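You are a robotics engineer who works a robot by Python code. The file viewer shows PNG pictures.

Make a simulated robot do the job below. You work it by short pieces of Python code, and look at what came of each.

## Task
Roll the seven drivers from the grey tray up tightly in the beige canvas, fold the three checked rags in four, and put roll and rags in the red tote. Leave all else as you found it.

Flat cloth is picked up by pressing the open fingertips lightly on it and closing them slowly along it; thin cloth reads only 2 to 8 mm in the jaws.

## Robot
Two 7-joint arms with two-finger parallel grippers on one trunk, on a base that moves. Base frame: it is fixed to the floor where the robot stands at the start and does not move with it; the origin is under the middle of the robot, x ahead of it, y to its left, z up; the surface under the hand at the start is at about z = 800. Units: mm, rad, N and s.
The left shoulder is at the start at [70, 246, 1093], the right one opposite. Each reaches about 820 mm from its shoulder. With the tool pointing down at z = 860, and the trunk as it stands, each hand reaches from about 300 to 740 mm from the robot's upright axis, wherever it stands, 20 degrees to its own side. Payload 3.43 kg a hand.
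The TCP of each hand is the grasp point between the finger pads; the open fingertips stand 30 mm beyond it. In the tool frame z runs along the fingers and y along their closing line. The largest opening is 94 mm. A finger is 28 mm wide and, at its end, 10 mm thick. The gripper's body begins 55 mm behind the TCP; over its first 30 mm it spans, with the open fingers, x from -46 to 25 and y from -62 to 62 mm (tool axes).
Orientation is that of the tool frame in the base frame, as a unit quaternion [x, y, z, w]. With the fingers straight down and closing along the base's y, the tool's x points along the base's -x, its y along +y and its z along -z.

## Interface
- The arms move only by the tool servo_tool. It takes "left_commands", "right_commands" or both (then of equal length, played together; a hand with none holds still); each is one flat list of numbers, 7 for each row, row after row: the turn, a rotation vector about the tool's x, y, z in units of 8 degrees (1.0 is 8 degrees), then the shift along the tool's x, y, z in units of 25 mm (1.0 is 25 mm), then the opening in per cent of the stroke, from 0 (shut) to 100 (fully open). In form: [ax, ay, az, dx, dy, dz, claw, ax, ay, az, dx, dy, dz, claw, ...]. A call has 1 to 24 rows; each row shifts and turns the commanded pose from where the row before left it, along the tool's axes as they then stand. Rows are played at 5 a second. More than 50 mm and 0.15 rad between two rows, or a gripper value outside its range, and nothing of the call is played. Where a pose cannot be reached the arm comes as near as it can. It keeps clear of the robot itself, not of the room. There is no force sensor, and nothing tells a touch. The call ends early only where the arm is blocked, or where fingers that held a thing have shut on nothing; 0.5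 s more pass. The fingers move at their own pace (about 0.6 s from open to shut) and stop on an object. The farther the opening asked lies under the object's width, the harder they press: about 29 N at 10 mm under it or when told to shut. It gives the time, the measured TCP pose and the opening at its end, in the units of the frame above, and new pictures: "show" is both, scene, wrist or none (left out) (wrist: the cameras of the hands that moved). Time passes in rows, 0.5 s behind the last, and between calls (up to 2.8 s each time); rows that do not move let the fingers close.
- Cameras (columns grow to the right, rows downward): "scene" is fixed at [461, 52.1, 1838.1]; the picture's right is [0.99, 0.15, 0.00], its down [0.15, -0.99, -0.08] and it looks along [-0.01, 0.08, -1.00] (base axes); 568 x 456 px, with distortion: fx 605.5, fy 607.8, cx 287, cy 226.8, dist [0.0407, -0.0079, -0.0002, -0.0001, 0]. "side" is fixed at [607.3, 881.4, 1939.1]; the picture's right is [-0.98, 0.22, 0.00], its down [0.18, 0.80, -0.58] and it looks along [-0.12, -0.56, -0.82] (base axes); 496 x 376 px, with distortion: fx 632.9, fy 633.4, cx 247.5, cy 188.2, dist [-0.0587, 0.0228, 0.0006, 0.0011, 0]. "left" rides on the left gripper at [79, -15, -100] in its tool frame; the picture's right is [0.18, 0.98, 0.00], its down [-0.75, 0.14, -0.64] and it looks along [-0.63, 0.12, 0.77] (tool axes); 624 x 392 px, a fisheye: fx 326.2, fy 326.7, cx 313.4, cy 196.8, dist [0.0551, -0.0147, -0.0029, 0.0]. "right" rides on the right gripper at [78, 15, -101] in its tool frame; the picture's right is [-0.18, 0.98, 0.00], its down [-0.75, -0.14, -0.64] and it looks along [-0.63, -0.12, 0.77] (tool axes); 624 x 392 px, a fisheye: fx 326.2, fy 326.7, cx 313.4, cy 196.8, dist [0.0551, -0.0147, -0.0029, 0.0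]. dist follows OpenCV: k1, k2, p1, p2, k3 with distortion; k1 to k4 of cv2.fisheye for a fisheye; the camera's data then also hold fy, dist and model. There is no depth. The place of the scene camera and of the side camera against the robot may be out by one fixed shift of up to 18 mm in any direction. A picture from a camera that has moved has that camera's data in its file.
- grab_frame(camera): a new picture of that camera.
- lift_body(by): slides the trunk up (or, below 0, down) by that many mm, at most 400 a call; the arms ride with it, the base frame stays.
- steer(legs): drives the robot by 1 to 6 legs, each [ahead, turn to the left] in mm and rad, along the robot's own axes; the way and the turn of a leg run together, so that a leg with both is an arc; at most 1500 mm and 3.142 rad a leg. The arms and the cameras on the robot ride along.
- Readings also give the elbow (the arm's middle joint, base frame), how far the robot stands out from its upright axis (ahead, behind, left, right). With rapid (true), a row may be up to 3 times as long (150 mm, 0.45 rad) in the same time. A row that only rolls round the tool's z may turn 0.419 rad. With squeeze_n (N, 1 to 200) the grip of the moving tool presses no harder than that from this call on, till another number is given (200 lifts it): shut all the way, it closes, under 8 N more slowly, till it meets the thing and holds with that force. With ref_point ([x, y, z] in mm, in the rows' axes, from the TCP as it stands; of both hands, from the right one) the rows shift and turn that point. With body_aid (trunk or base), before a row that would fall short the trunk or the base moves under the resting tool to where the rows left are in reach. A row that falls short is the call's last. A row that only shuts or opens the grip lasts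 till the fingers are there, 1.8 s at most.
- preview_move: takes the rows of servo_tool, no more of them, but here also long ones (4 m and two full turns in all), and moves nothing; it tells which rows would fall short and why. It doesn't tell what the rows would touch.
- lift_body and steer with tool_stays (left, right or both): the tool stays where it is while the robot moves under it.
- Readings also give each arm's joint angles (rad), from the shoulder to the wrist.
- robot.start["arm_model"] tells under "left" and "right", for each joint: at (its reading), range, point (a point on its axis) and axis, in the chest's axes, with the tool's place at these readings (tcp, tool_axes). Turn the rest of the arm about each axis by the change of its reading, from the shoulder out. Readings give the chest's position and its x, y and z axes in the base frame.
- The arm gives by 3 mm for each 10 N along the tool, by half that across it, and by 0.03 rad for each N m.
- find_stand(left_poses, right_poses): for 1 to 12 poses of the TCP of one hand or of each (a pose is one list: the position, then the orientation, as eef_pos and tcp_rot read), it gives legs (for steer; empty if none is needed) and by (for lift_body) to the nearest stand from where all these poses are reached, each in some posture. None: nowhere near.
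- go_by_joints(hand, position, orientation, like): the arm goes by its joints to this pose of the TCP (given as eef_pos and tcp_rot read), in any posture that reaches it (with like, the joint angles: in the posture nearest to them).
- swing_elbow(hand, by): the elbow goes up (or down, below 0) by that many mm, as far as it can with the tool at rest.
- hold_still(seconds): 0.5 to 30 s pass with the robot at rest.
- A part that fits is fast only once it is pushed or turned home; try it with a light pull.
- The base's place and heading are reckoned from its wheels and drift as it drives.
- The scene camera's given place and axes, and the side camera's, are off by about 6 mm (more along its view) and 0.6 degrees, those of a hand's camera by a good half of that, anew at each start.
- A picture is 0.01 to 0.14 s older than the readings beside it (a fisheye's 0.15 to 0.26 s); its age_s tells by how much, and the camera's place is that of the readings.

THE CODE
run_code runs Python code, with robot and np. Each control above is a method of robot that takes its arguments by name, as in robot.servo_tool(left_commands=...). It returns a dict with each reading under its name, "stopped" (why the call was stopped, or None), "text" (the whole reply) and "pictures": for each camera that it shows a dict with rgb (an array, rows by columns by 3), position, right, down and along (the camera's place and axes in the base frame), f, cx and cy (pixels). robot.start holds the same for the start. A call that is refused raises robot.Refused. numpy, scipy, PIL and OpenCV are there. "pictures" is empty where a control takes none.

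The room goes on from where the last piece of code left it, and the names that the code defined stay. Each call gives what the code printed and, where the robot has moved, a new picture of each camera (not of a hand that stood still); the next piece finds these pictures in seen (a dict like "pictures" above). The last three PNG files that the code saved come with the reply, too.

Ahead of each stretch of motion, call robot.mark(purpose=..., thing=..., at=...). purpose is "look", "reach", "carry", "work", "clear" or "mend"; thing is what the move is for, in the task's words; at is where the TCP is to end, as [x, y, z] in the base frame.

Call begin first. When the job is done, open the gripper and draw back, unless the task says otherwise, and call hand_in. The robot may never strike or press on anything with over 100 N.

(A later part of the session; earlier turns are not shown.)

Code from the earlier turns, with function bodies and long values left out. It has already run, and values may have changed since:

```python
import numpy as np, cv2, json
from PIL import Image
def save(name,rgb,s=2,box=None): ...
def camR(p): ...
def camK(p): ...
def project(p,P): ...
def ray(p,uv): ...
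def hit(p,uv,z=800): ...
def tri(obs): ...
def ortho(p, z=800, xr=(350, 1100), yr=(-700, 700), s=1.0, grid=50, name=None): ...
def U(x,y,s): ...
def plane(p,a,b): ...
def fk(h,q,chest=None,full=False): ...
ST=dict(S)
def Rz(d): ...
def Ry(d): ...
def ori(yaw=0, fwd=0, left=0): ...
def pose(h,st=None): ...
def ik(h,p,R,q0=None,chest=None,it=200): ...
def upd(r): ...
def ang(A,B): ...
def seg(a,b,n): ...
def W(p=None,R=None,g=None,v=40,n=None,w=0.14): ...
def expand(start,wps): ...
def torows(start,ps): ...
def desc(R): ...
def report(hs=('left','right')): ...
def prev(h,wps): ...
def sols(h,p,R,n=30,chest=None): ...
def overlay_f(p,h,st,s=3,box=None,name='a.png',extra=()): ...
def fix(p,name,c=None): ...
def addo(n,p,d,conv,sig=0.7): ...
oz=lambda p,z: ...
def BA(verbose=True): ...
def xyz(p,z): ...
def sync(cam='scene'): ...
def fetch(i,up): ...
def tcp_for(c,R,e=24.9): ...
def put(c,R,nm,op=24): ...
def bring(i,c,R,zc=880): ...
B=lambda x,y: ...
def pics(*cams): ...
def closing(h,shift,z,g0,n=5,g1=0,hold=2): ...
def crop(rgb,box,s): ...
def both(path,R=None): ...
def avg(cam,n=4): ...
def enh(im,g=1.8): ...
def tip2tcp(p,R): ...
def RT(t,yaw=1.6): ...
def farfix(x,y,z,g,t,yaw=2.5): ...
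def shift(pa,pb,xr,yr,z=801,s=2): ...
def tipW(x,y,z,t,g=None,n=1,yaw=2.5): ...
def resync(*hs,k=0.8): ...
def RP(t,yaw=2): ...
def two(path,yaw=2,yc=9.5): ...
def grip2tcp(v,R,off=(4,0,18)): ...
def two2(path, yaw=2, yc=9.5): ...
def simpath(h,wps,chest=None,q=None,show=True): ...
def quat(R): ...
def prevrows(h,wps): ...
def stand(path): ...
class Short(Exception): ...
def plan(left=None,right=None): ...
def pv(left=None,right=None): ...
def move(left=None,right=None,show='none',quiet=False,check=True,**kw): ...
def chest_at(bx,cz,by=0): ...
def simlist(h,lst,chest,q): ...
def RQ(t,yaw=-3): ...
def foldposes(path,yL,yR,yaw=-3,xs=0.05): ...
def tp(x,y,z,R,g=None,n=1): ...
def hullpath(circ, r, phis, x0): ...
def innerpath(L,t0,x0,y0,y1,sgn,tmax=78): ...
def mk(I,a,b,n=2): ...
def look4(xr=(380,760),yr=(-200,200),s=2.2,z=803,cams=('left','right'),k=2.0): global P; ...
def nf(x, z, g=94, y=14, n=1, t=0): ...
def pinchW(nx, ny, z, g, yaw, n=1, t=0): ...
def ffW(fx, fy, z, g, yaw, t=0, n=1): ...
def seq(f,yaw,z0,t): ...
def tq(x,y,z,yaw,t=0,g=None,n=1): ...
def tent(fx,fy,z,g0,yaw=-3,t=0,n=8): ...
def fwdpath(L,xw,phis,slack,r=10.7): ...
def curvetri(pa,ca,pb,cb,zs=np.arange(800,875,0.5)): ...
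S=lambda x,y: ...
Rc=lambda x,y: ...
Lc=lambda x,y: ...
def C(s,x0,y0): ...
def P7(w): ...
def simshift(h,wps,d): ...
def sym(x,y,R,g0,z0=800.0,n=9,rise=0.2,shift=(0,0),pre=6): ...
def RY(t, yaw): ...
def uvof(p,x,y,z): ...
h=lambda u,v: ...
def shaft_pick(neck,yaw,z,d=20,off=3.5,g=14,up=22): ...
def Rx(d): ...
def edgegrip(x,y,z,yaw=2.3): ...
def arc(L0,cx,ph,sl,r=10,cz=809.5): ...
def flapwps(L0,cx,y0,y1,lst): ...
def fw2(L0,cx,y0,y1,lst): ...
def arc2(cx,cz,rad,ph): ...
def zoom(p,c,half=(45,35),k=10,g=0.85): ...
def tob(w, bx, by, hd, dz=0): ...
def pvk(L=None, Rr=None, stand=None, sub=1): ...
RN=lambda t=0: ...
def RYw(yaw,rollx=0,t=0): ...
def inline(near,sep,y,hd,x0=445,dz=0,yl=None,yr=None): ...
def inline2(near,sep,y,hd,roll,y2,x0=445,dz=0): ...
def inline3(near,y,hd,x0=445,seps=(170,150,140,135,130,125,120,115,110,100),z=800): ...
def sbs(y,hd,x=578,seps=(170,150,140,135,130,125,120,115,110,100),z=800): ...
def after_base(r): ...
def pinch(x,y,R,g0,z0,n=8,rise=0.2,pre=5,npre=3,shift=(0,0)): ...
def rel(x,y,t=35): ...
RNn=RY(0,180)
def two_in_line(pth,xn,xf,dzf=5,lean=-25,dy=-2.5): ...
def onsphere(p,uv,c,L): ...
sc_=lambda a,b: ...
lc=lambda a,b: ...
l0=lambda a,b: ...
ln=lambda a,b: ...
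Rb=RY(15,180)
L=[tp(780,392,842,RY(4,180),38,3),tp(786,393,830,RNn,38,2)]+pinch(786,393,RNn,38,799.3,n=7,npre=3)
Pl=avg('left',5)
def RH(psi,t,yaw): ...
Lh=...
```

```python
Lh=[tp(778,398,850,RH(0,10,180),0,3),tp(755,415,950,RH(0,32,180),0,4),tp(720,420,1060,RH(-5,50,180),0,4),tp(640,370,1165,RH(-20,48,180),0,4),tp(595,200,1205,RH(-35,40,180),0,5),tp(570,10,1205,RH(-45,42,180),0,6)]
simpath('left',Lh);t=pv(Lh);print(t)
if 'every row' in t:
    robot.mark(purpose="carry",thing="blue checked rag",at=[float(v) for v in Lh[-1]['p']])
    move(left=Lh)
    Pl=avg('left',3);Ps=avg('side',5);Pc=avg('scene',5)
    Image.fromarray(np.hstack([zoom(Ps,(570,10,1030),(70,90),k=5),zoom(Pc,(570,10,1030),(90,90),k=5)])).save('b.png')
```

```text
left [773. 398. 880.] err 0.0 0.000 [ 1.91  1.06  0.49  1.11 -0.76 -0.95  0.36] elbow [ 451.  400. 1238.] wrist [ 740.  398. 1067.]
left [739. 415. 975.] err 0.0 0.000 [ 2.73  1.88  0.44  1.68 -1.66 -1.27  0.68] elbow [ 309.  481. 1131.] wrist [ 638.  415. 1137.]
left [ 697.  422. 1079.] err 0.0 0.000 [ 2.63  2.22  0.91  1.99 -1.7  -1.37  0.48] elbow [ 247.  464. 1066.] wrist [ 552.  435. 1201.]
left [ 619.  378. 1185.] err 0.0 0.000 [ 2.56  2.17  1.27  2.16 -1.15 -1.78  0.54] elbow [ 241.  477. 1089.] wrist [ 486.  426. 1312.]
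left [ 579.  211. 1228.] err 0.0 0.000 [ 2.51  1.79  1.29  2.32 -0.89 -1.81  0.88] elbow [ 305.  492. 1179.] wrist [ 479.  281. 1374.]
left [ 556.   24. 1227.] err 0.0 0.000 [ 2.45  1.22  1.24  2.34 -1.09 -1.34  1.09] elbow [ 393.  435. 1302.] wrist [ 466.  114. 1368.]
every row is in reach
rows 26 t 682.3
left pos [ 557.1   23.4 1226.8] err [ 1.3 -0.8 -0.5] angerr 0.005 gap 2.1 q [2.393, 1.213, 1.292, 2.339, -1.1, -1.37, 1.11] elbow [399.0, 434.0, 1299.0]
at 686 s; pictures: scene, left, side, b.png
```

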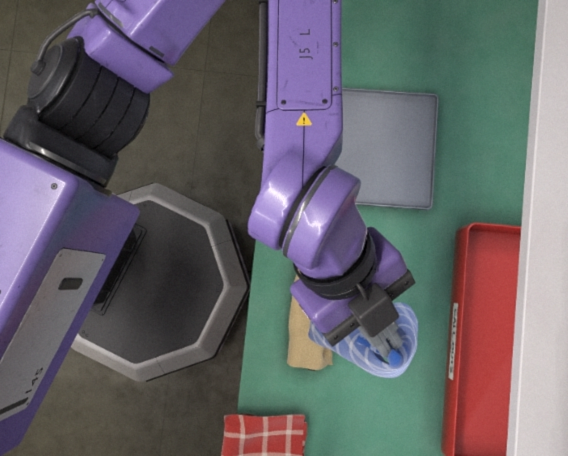

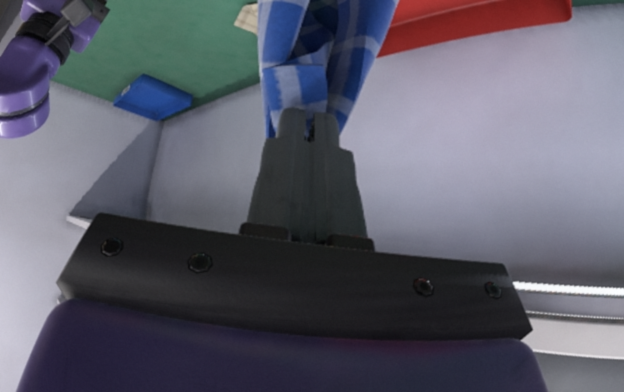

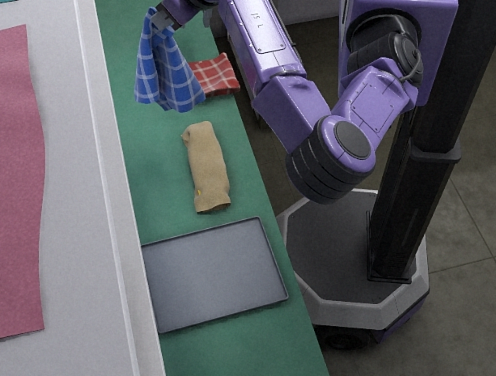

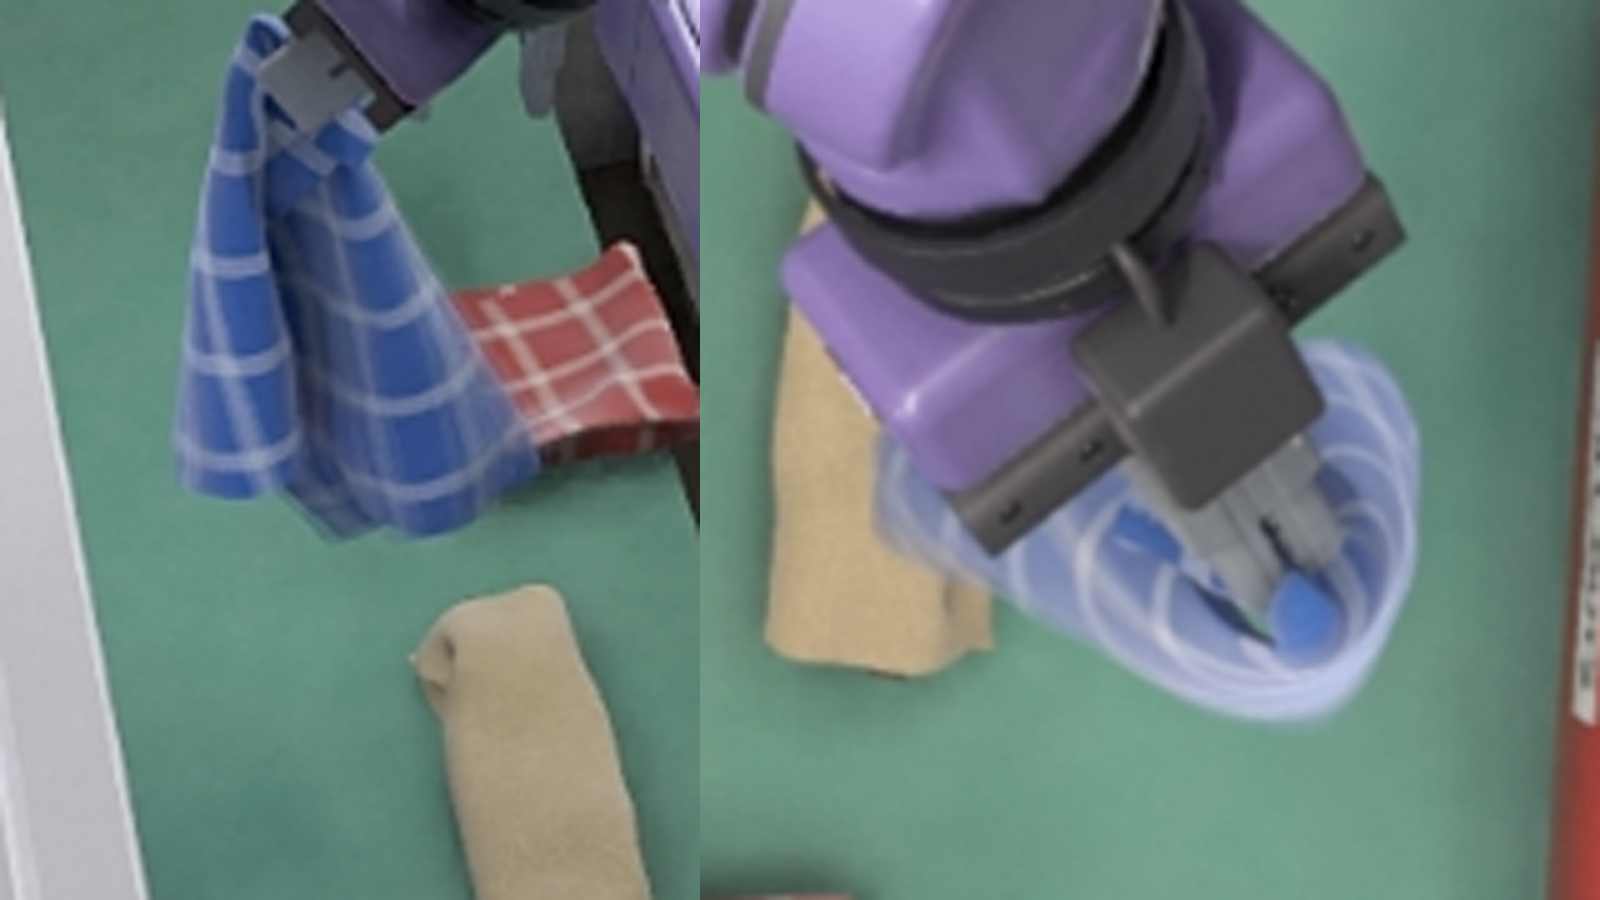

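```python
Ps=avg('side',2);Pc=avg('scene',2);Pl=avg('left',2);Pr=avg('right',1)
Image.fromarray(np.hstack([zoom(Ps,(560,10,1040),(50,62),k=8,g=0.7),zoom(Pc,(560,10,1100),(70,62),k=8)])).save('b.png')
Image.fromarray(cv2.resize(np.clip((Pl['rgb'][0:160,220:420]/255.)**0.65*255,0,255).astype(np.uint8),None,fx=6,fy=6,interpolation=cv2.INTER_CUBIC)).save('c.png')
print(robot.grab_frame(camera='side')['text'][:200])
```

```text
taken
at 687 s; pictures: b.png, c.png
```

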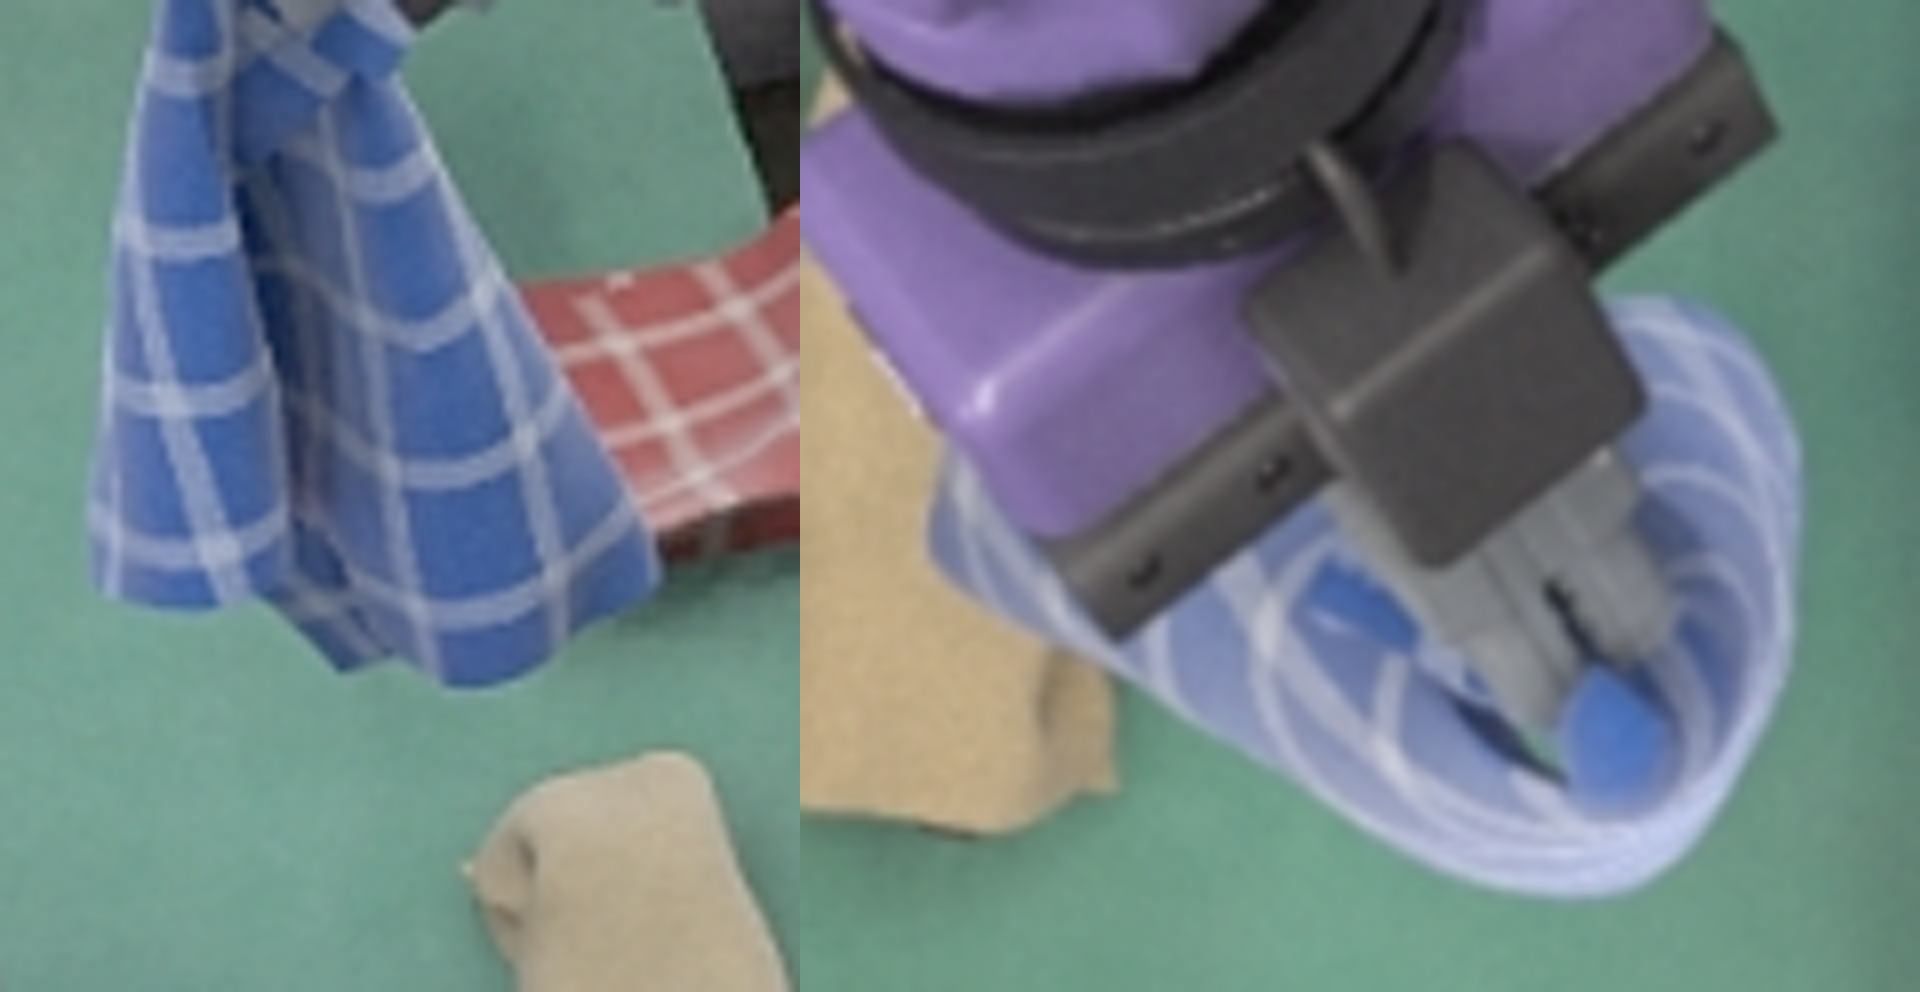

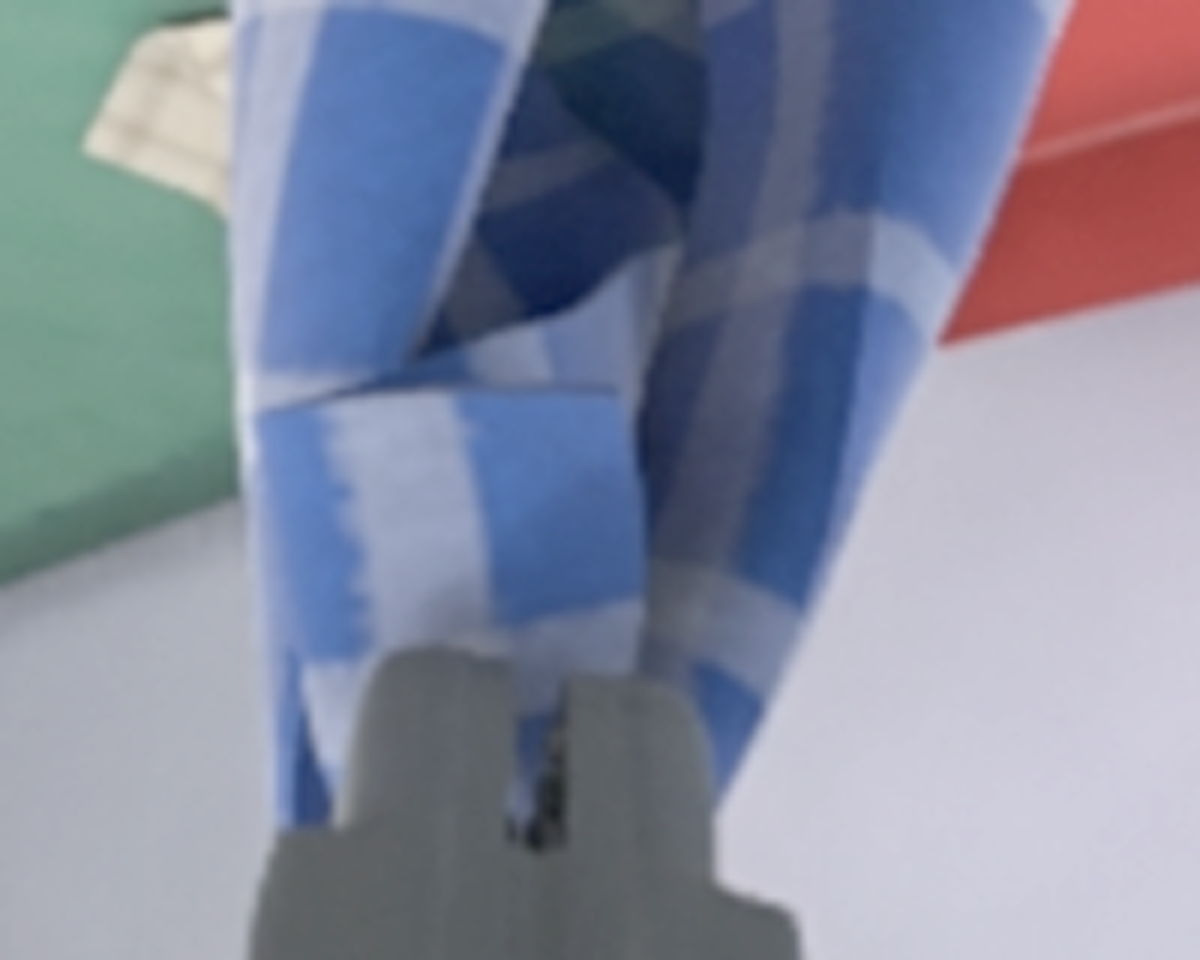

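```python
def unz(p,c,half,k,a,b,off=0):
    u,v=project(p,np.array([c],float))[0].astype(int)
    return (max(0,u-half[0])+(a-off+0.5)/k-0.5,max(0,v-half[1])+(b+0.5)/k-0.5)
S_=lambda a,b:unz(Ps,(560,10,1040),(50,62),8,a,b)
C_=lambda a,b:unz(Pc,(560,10,1100),(70,62),8,a,b,800)
print('right lobe',tri([(Ps,S_(660,580)),(Pc,C_(930,545))]))
print('left lobe',tri([(Ps,S_(95,560)),(Pc,C_(1800,470))]))
for z in (860,880,900,920,940,960): print(z,np.round(hit(Ps,S_(345,672),z)),np.round(hit(Ps,S_(470,688),z+40)),np.round(hit(Ps,S_(180,608),z+100)))
tl=pose('left')[0]+30*pose('left')[1][:,2];print(tl)
```

```text
right lobe (array([499.21862032, -15.15225335, 972.81674728]), [2.4, 2.4])
left lobe (array([ 635.26178042,   22.02556243, 1050.22961241]), [1.8, 1.8])
860 [ 578. -105.  860.] [547. -55. 900.] [620. -45. 960.]
880 [579. -87. 880.] [548. -36. 920.] [620. -26. 980.]
900 [579. -68. 900.] [549. -18. 940.] [ 620.   -7. 1000.]
920 [580. -50. 920.] [550.  -0. 960.] [ 619.   13. 1020.]
940 [580. -31. 940.] [551.  18. 980.] [ 619.   32. 1040.]
960 [581. -13. 960.] [ 553.   36. 1000.] [ 619.   51. 1060.]
[ 571.31157956    9.31959133 1204.44439448]
at 687 s; pictures: none, as the robot has not moved
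```

```python
Lu=[tp(570,10,1315,RH(-45,42,180),0,16)]
Rr=[tp(470,-250,950,RH(5,45,55),40,5),tp(470,-150,960,RH(10,90,15),36,6),tp(490,-75,965,RH(10,118,0),36,5)]
simpath('left',Lu);simpath('right',Rr+[tp(585,-60,1028,RH(10,118,0),36)])
print(pv(Lu,Rr))
```

```text
left [ 556.   24. 1337.] err 0.0 0.000 [ 2.54  1.07  1.4   2.08 -0.77 -1.57  1.07] elbow [ 396.  413. 1343.] wrist [ 466.  114. 1478.]
right [ 449. -252.  971.] err 0.0 0.000 [1.65 1.11 1.07 2.5  0.11 1.17 0.11] elbow [ 151. -538. 1209.] wrist [ 315. -264. 1106.]
right [ 440. -155.  960.] err 0.0 0.000 [ 0.95  0.84  1.16  2.3  -1.46  1.46  1.19] elbow [ 179. -494. 1076.] wrist [ 253. -188.  960.]
right [464. -80. 951.] err 0.0 0.000 [ 0.75  0.44  1.23  1.79 -2.07  1.73  1.54] elbow [ 223. -403. 1004.] wrist [ 299. -109.  862.]
right [ 559.  -65. 1014.] err 0.0 0.000 [ 0.95  0.33  1.33  1.72 -1.77  1.56  1.61] elbow [ 276. -387. 1039.] wrist [394. -94. 925.]
every row is in reach
at 687 s; pictures: scene, side
```

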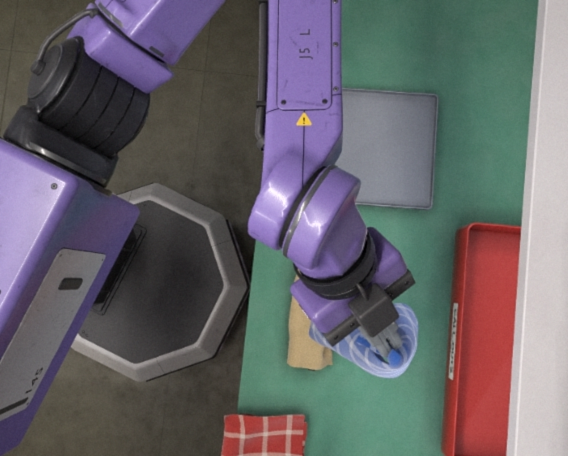

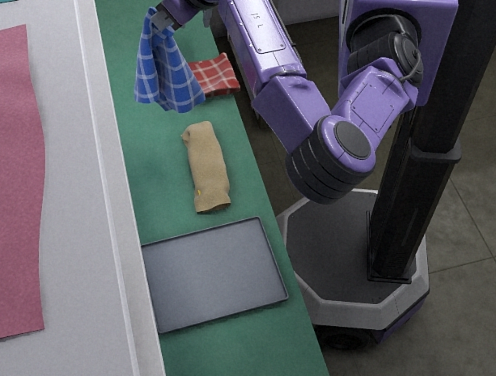

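```python
robot.mark(purpose="reach",thing="blue checked rag",at=[559,-65,1014])
Ps0=Ps
move(left=Lu,right=Rr)
resync('right',k=1)
_=avg('side',6)
Pr=avg('right',1);Ps=avg('side',1);Pc=avg('scene',1);Pr2=avg('right',1)
save('r.png',np.clip((Pr['rgb']/255.)**0.75*255,0,255).astype(np.uint8),2)
Image.fromarray(np.hstack([zoom(Ps,(560,0,1100),(55,55),k=8,g=0.7),zoom(Pc,(560,-10,1150),(75,55),k=8)])).save('b.png')
```

```text
rows 19 t 690.9
left pos [ 557.5   23.2 1336.9] err [ 1.7 -1.  -0.4] angerr 0.006 gap 2.1 q [2.543, 1.068, 1.389, 2.075, -0.775, -1.567, 1.073] elbow [396.0, 412.0, 1344.9]
right pos [463.9 -80.3 949.8] err [-0.  -0.7 -1.1] angerr 0.008 gap 36.6 q [0.742, 0.436, 1.241, 1.782, -2.089, 1.731, 1.543] elbow [221.0, -402.0, 1003.0]
at 691 s; pictures: scene, right, left, side, r.png
```

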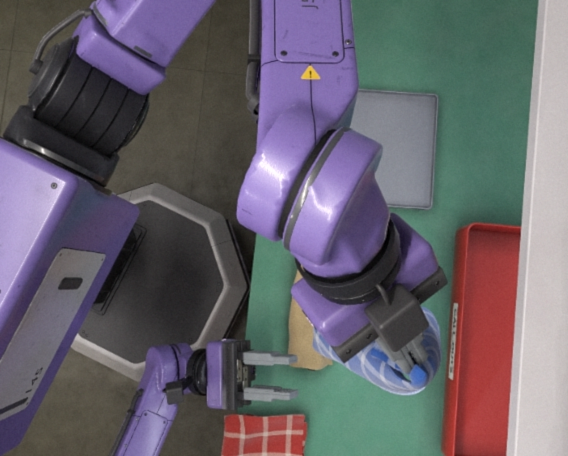

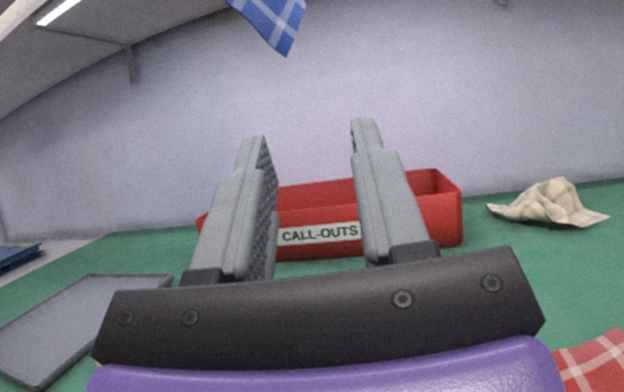

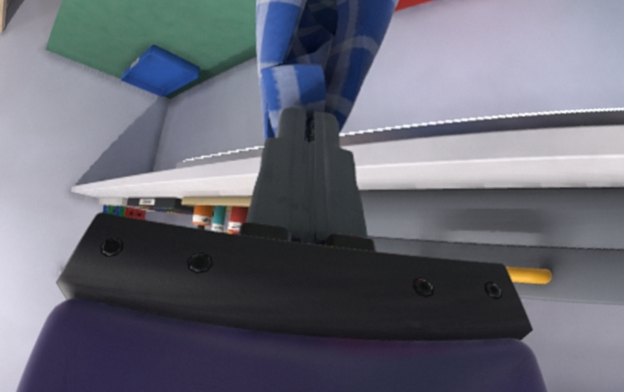

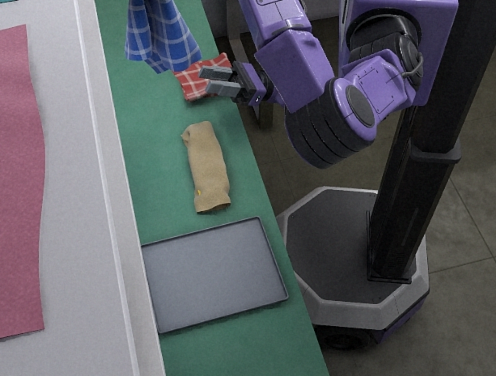

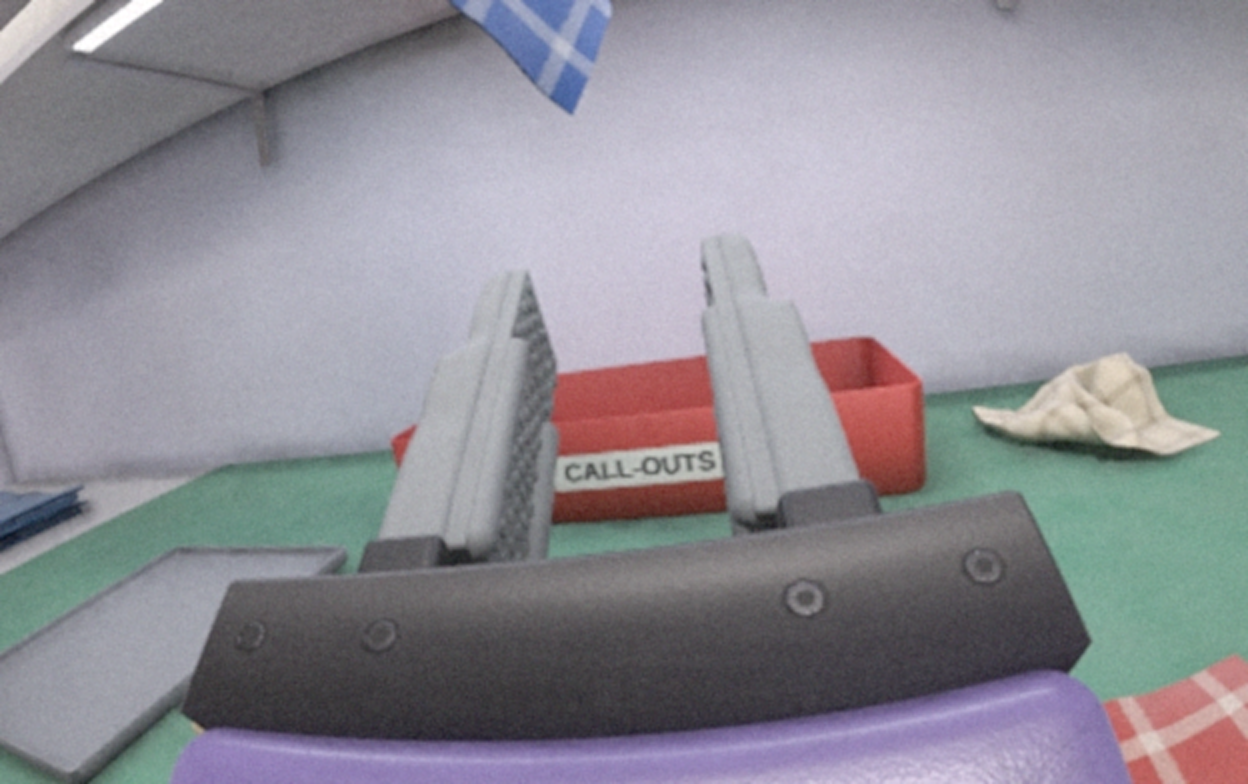

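```python
Pr=avg('right',3);Ps=avg('side',4)
im=np.clip((Ps['rgb'][0:100,110:220]/255.)**0.7*255,0,255).astype(np.uint8)
a=cv2.resize(im,None,fx=9,fy=9,interpolation=cv2.INTER_CUBIC)
b=cv2.resize(np.clip((Pr['rgb'][0:100,210:320]/255.)**0.75*255,0,255).astype(np.uint8),None,fx=9,fy=9,interpolation=cv2.INTER_CUBIC)
Image.fromarray(np.hstack([a,b])).save('d.png')
```

```text
at 691 s; pictures: d.png
```

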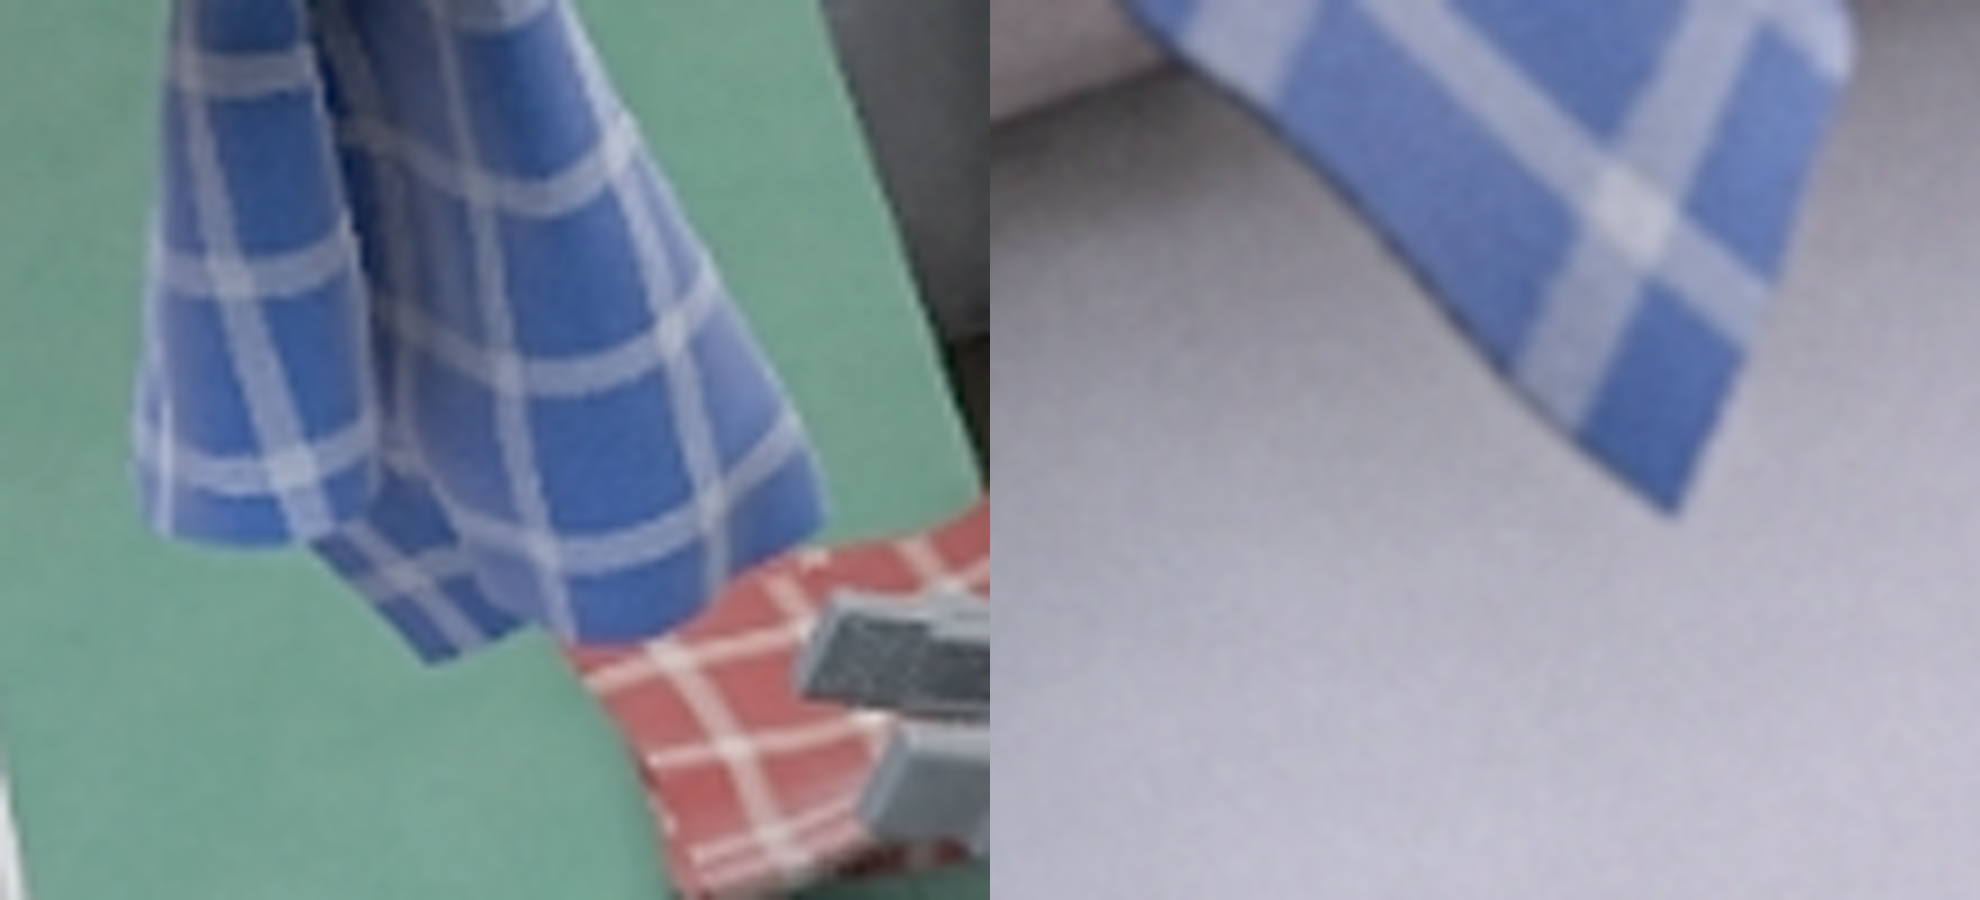

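```python
sS=lambda a,b:(110+(a+0.5)/9-0.5,(b+0.5)/9-0.5)
rS=lambda a,b:(210+(a+0.5)/9-0.5,(b+0.5)/9-0.5)
pts={}
for nm,a,b in (('C',(432,665),(685,520)),('cross',(412,577),(632,215)),('e1',(478,647),(550,410)),('e2',(372,598),(770,320))):
    X,e=tri([(Ps,sS(*a)),(Pr,rS(*b))]);pts[nm]=X;print(nm,np.round(X,1),e)
n=np.cross(pts['e1']-pts['C'],pts['e2']-pts['C']);print(n/np.linalg.norm(n))
# check side camera bias with the right fingertips
p,R=pose('right');g=ST['right_finger_gap']
for s in (1,-1):
    for sx in (1,-1):
        X=p+30*R[:,2]+s*g/2*R[:,1]+sx*14*R[:,0];uv=project(Ps,X[None])[0];print(np.round(X),np.round((uv[0]-110+0.5)*9),np.round((uv[1]+0.5)*9))
```

```text
C [ 584.7  -41.8 1035.6] [2.9, 2.9]
cross [ 586.2  -40.7 1064. ] [2.6, 2.6]
e1 [ 574.2  -35.2 1045. ] [3.0, 3.0]
e2 [ 595.4  -48.2 1053.7] [1.8, 1.8]
[ 0.52738709  0.84957493 -0.00923575]
[486. -95. 976.] 842.0 637.0
[500. -93. 952.] 796.0 726.0
[480. -59. 976.] 896.0 739.0
[493. -57. 952.] 848.0 828.0
at 691 s; pictures: none, as the robot has not moved
```

```python
for nm,a,b in (('C',(432,665),(685,520)),('cross',(412,577),(632,215)),('e1',(478,647),(550,410)),('e2',(372,598),(770,320))):
    X,e=tri([(Ps,sS(a[0]+2,a[1]+32)),(Pr,rS(*b))]);pts[nm]=X;print(nm,np.round(X,1),e)
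# put the points on the right camera's rays
for nm,b in (('C',(685,520)),('cross',(632,215))):
    d=ray(Pr,rS(*b))[0];d/=np.linalg.norm(d);pts[nm]=Pr['position']+d*((pts[nm]-Pr['position'])@d);print(nm,np.round(pts[nm],1))
for psi in (-32,-20,-10):
    R=RH(psi,125,0);tip=pts['C']+np.array([0,0,8])+R[:,2]*12
    w=[tp(*(tip-R[:,2]*55),R,36,6),tp(*tip,R,36,4)]
    print(psi,np.round(tip),pv(None,w)[:200]);simpath('right',w)
```

```text
C [ 585.6  -39.  1033.4] [0.6, 0.6]
cross [ 586.8  -38.2 1061.6] [0.9, 0.9]
e1 [ 575.1  -32.4 1042.8] [0.5, 0.5]
e2 [ 596.1  -45.7 1051.4] [1.7, 1.7]
C [ 585.6  -39.4 1033.8]
cross [ 586.8  -38.8 1062.2]
-32 [ 594.  -45. 1049.] every row is in reach
right [ 535.   -8. 1000.] err 0.0 0.000 [ 0.48 -0.23  1.68  1.11 -2.43  2.11  0.94] elbow [ 234. -205.  970.] wrist [403.  75. 891.]
right [ 573.  -32. 1031.] err 0.0 0.000 [ 0.59 -0.19  1.72  1.16 -2.29  2.01  0.98] elbow [ 257. -223.  982.] wrist [441.  51. 922.]
-20 [ 595.  -43. 1049.] every row is in reach
right [ 529.  -19. 1000.] err 0.0 0.000 [ 0.56 -0.05  1.57  1.33 -2.27  1.97  1.08] elbow [ 239. -259.  967.] wrist [383.  34. 891.]
right [ 572.  -34. 1031.] err 0.0 0.000 [ 0.66 -0.05  1.62  1.34 -2.13  1.88  1.13] elbow [ 263. -268.  985.] wrist [426.  19. 922.]
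-10 [ 595.  -41. 1049.] every row is in reach
right [ 527.  -29. 1000.] err 0.0 0.000 [ 0.64  0.08  1.49  1.47 -2.15  1.87  1.23] elbow [ 246. -301.  977.] wrist [374.  -2. 891.]
right [ 571.  -37. 1031.] err 0.0 0.000 [ 0.74  0.06  1.53  1.45 -2.02  1.78  1.28] elbow [ 271. -303.  996.] wrist [418. -10. 922.]
at 691 s; pictures: scene, side
```

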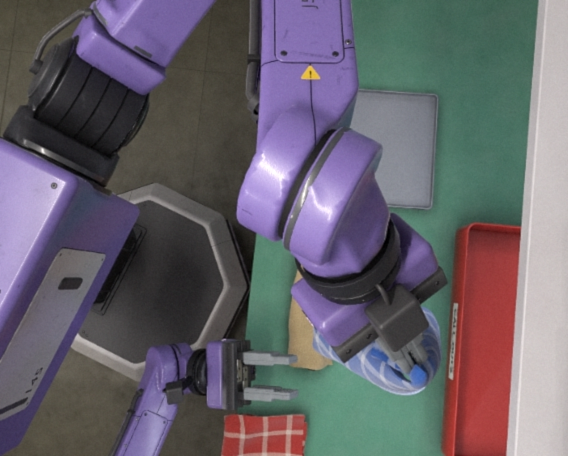

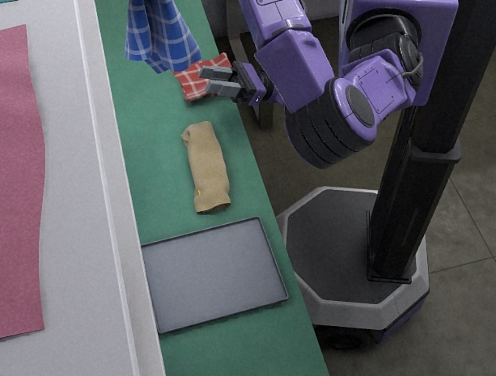

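```python
C0=pts['C'];e1=pts['e1']-C0;e1/=np.linalg.norm(e1);e2=pts['e2']-C0;e2/=np.linalg.norm(e2)
Rg=RH(-20,130,0);tip=C0+19*e2+10*e1;print(tip)
w=[tp(535,-35,1000,RH(-8,124,0),40,3),tp(*(tip-Rg[:,2]*30),Rg,40,3),tp(*tip,Rg,38,4)]
robot.mark(purpose="reach",thing="blue checked rag",at=[float(v) for v in w[-1]['p']])
move(right=w)
Pr=avg('right',1)
save('r.png',np.clip((Pr['rgb']/255.)**0.75*255,0,255).astype(np.uint8),2)
```

```text
[ 588.11082934  -40.51107027 1055.21368146]
rows 10 t 693.4
right pos [ 566.9  -32.6 1035.7] err [ 0.4  0.1 -0.2] angerr 0.006 gap 39.7 q [0.675, -0.059, 1.597, 1.295, -2.218, 1.93, 1.131] elbow [267.0, -266.0, 987.0]
at 694 s; pictures: scene, right, side, r.png
```

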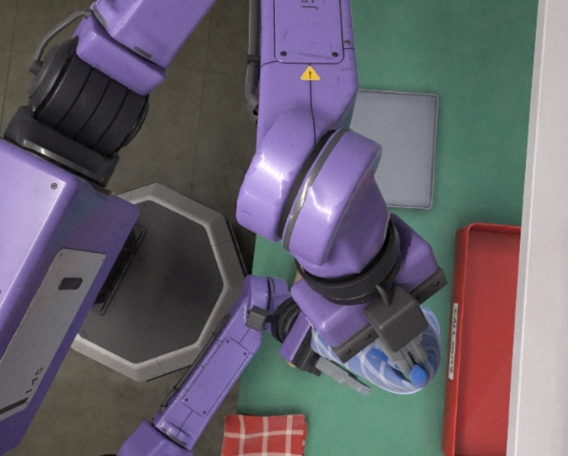

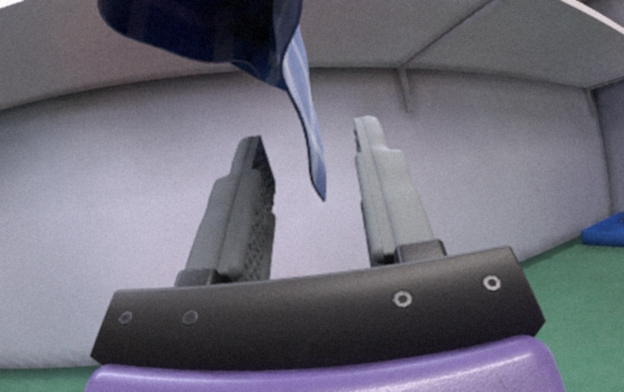

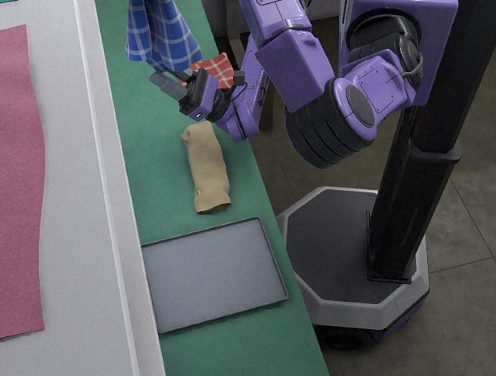

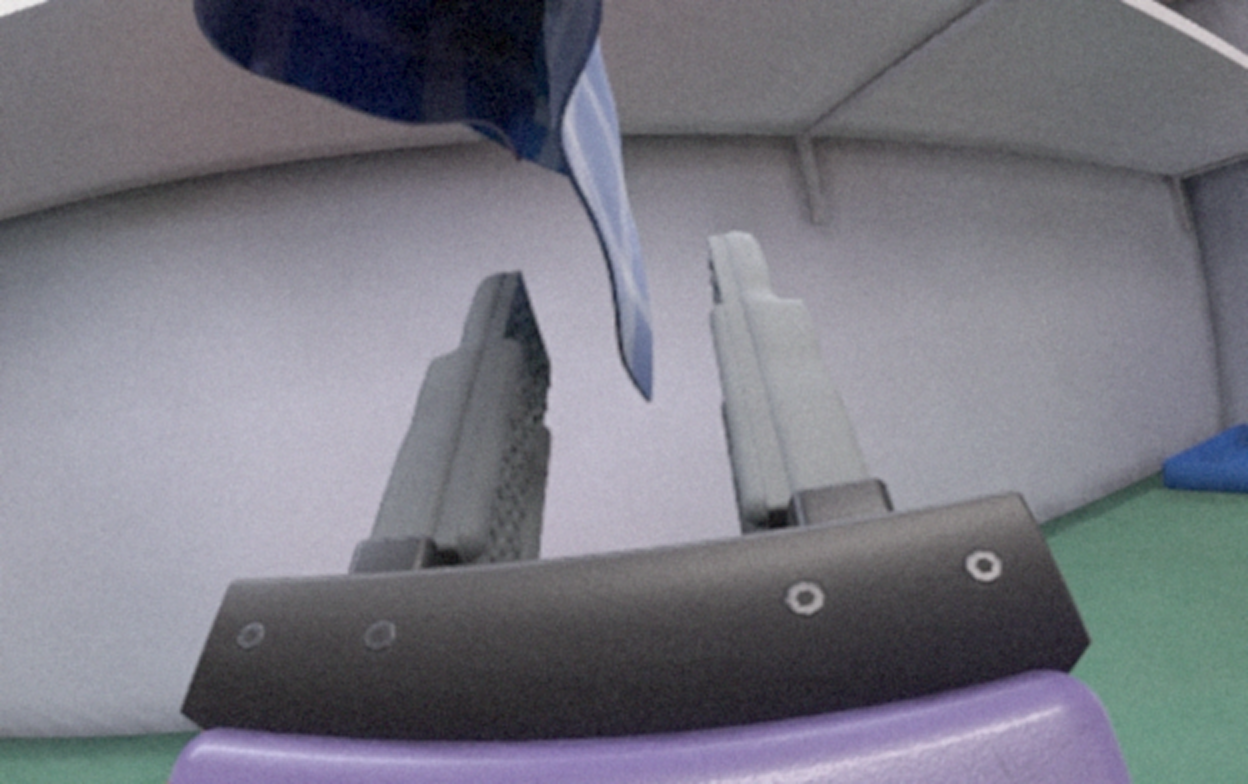

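```python
move(right=[tp(*(tip+Rg[:,2]*1),Rg,18,1),tp(*(tip+Rg[:,2]*2),Rg,0,1),W(n=2)])
if ST['right_finger_gap']>0.8:
    RrH=Rx(-30)@RT(10,0)
    Rr=[tp(575,-90,1085,RH(-12,100,10),0,5),tp(560,-150,1150,RH(-10,60,40),0,6),tp(548,-160,1230,Rx(-12)@RT(25,0),0,6),tp(545,-140,1305,RrH,0,6)]
    L=[tp(572,60,1290,RH(-48,42,180),0,5),tp(570,100,1215,RH(-55,42,180),0,6),tp(565,85,1140,RH(-62,45,180),0,6),tp(560,10,1095,RH(-70,48,180),0,6)]
    simpath('right',Rr);simpath('left',L);print(pv(L,Rr))
    for a,b in zip(L,Rr): print(np.linalg.norm(a['p']+30*a['R'][:,2]-b['p']-30*b['R'][:,2]))
```

```text
rows 4 t 694.8
right pos [ 568.4  -33.2 1036.7] err [ 0.4 -0.  -0.5] angerr 0.004 gap 1.9 q [0.681, -0.059, 1.597, 1.295, -2.213, 1.929, 1.133] elbow [268.0, -266.0, 988.0]
right [ 546.  -84. 1080.] err 0.0 0.000 [ 0.65  0.25  1.76  2.   -1.52  1.69  0.65] elbow [ 238. -351.  985.] wrist [ 363.  -45. 1047.]
right [ 534. -145. 1165.] err 0.0 0.000 [ 1.01  0.29  2.14  2.25 -0.71  2.4  -0.57] elbow [ 301. -388. 1074.] wrist [ 372. -117. 1260.]
right [ 535. -154. 1257.] err 0.0 0.000 [ 1.74  0.27  2.02  1.73  0.17  2.68 -1.74] elbow [ 331. -391. 1273.] wrist [ 455. -119. 1425.]
right [ 540. -125. 1331.] err 0.0 0.000 [ 2.31 -0.05  1.51  1.14  0.51  2.83 -2.13] elbow [ 297. -279. 1404.] wrist [ 507.  -32. 1493.]
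left [ 559.   75. 1312.] err 0.0 0.000 [ 2.52  1.29  1.39  2.17 -0.75 -1.6   0.92] elbow [ 377.  450. 1297.] wrist [ 473.  169. 1453.]
left [ 558.  116. 1237.] err 0.0 0.000 [ 2.42  1.58  1.33  2.33 -0.82 -1.53  0.63] elbow [ 341.  482. 1226.] wrist [ 486.  221. 1379.]
left [ 555.  104. 1161.] err 0.0 0.000 [ 2.31  1.71  1.18  2.44 -1.02 -1.26  0.36] elbow [ 317.  491. 1194.] wrist [ 492.  222. 1296.]
left [ 552.   31. 1115.] err 0.0 0.000 [ 2.2   1.47  1.04  2.42 -1.24 -0.88  0.26] elbow [ 367.  470. 1230.] wrist [ 504.  164. 1242.]
every row is in reach
254.03543059974916
258.5053190942113
261.5607004119694
258.5053190942113
at 695 s; pictures: scene, right, side
```

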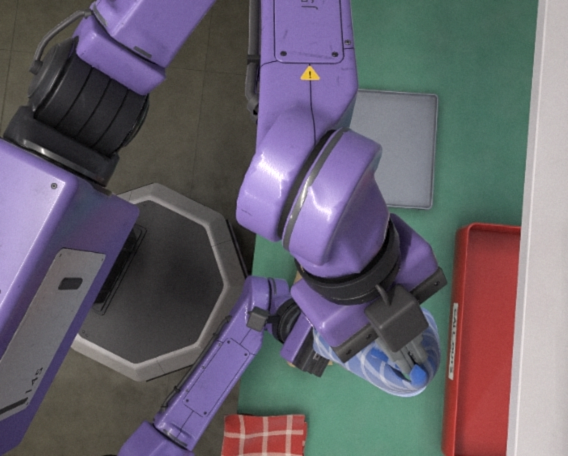

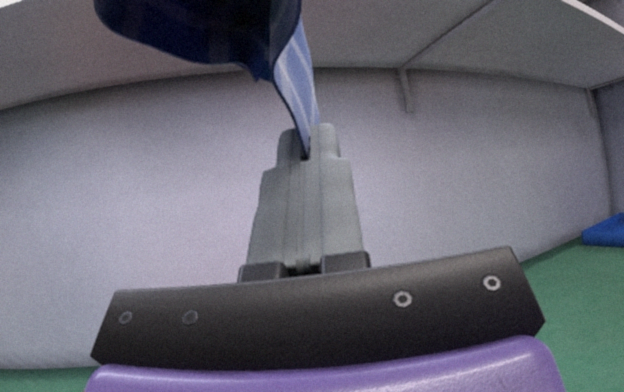

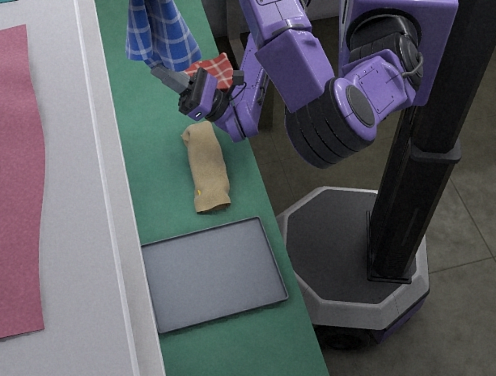

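```python
RrH=Rx(-18)@RT(24,0)
Rr=[tp(575,-90,1085,RH(-12,100,10),0,5),tp(560,-150,1150,RH(-10,62,40),0,6),tp(548,-160,1230,Rx(-8)@RT(34,0),0,7),tp(545,-140,1300,RrH,0,5)]
L=[tp(572,60,1290,RH(-48,42,180),0,5),tp(570,100,1215,RH(-55,42,180),0,6),tp(565,85,1140,RH(-62,45,180),0,7),tp(560,0,1085,RH(-70,48,180),0,5)]
robot.mark(purpose="work",thing="blue checked rag",at=[float(v) for v in Rr[-1]['p']])
move(left=L,right=Rr)
Ps=avg('side',1);Pc=avg('scene',1);Pl=avg('left',1);Pr=avg('right',1)
Image.fromarray(zoom(Ps,(550,-60,1100),(70,70),k=7,g=0.7)).save('b.png')
```

```text
rows 26 t 701.7
left pos [ 554.    20.5 1104.8] err [ 1.6 -0.4 -0.3] angerr 0.004 gap 2.1 q [2.204, 1.422, 1.0, 2.409, -1.311, -0.822, 0.293] elbow [377.0, 463.0, 1238.0]
right pos [ 532.3 -131.4 1325.5] err [-0.5  0.1 -0.6] angerr 0.002 gap 1.9 q [2.124, 0.183, 1.792, 1.491, 0.553, 2.536, -1.691] elbow [305.0, -353.0, 1369.0]
at 703 s; pictures: scene, right, left, side, b.png
```

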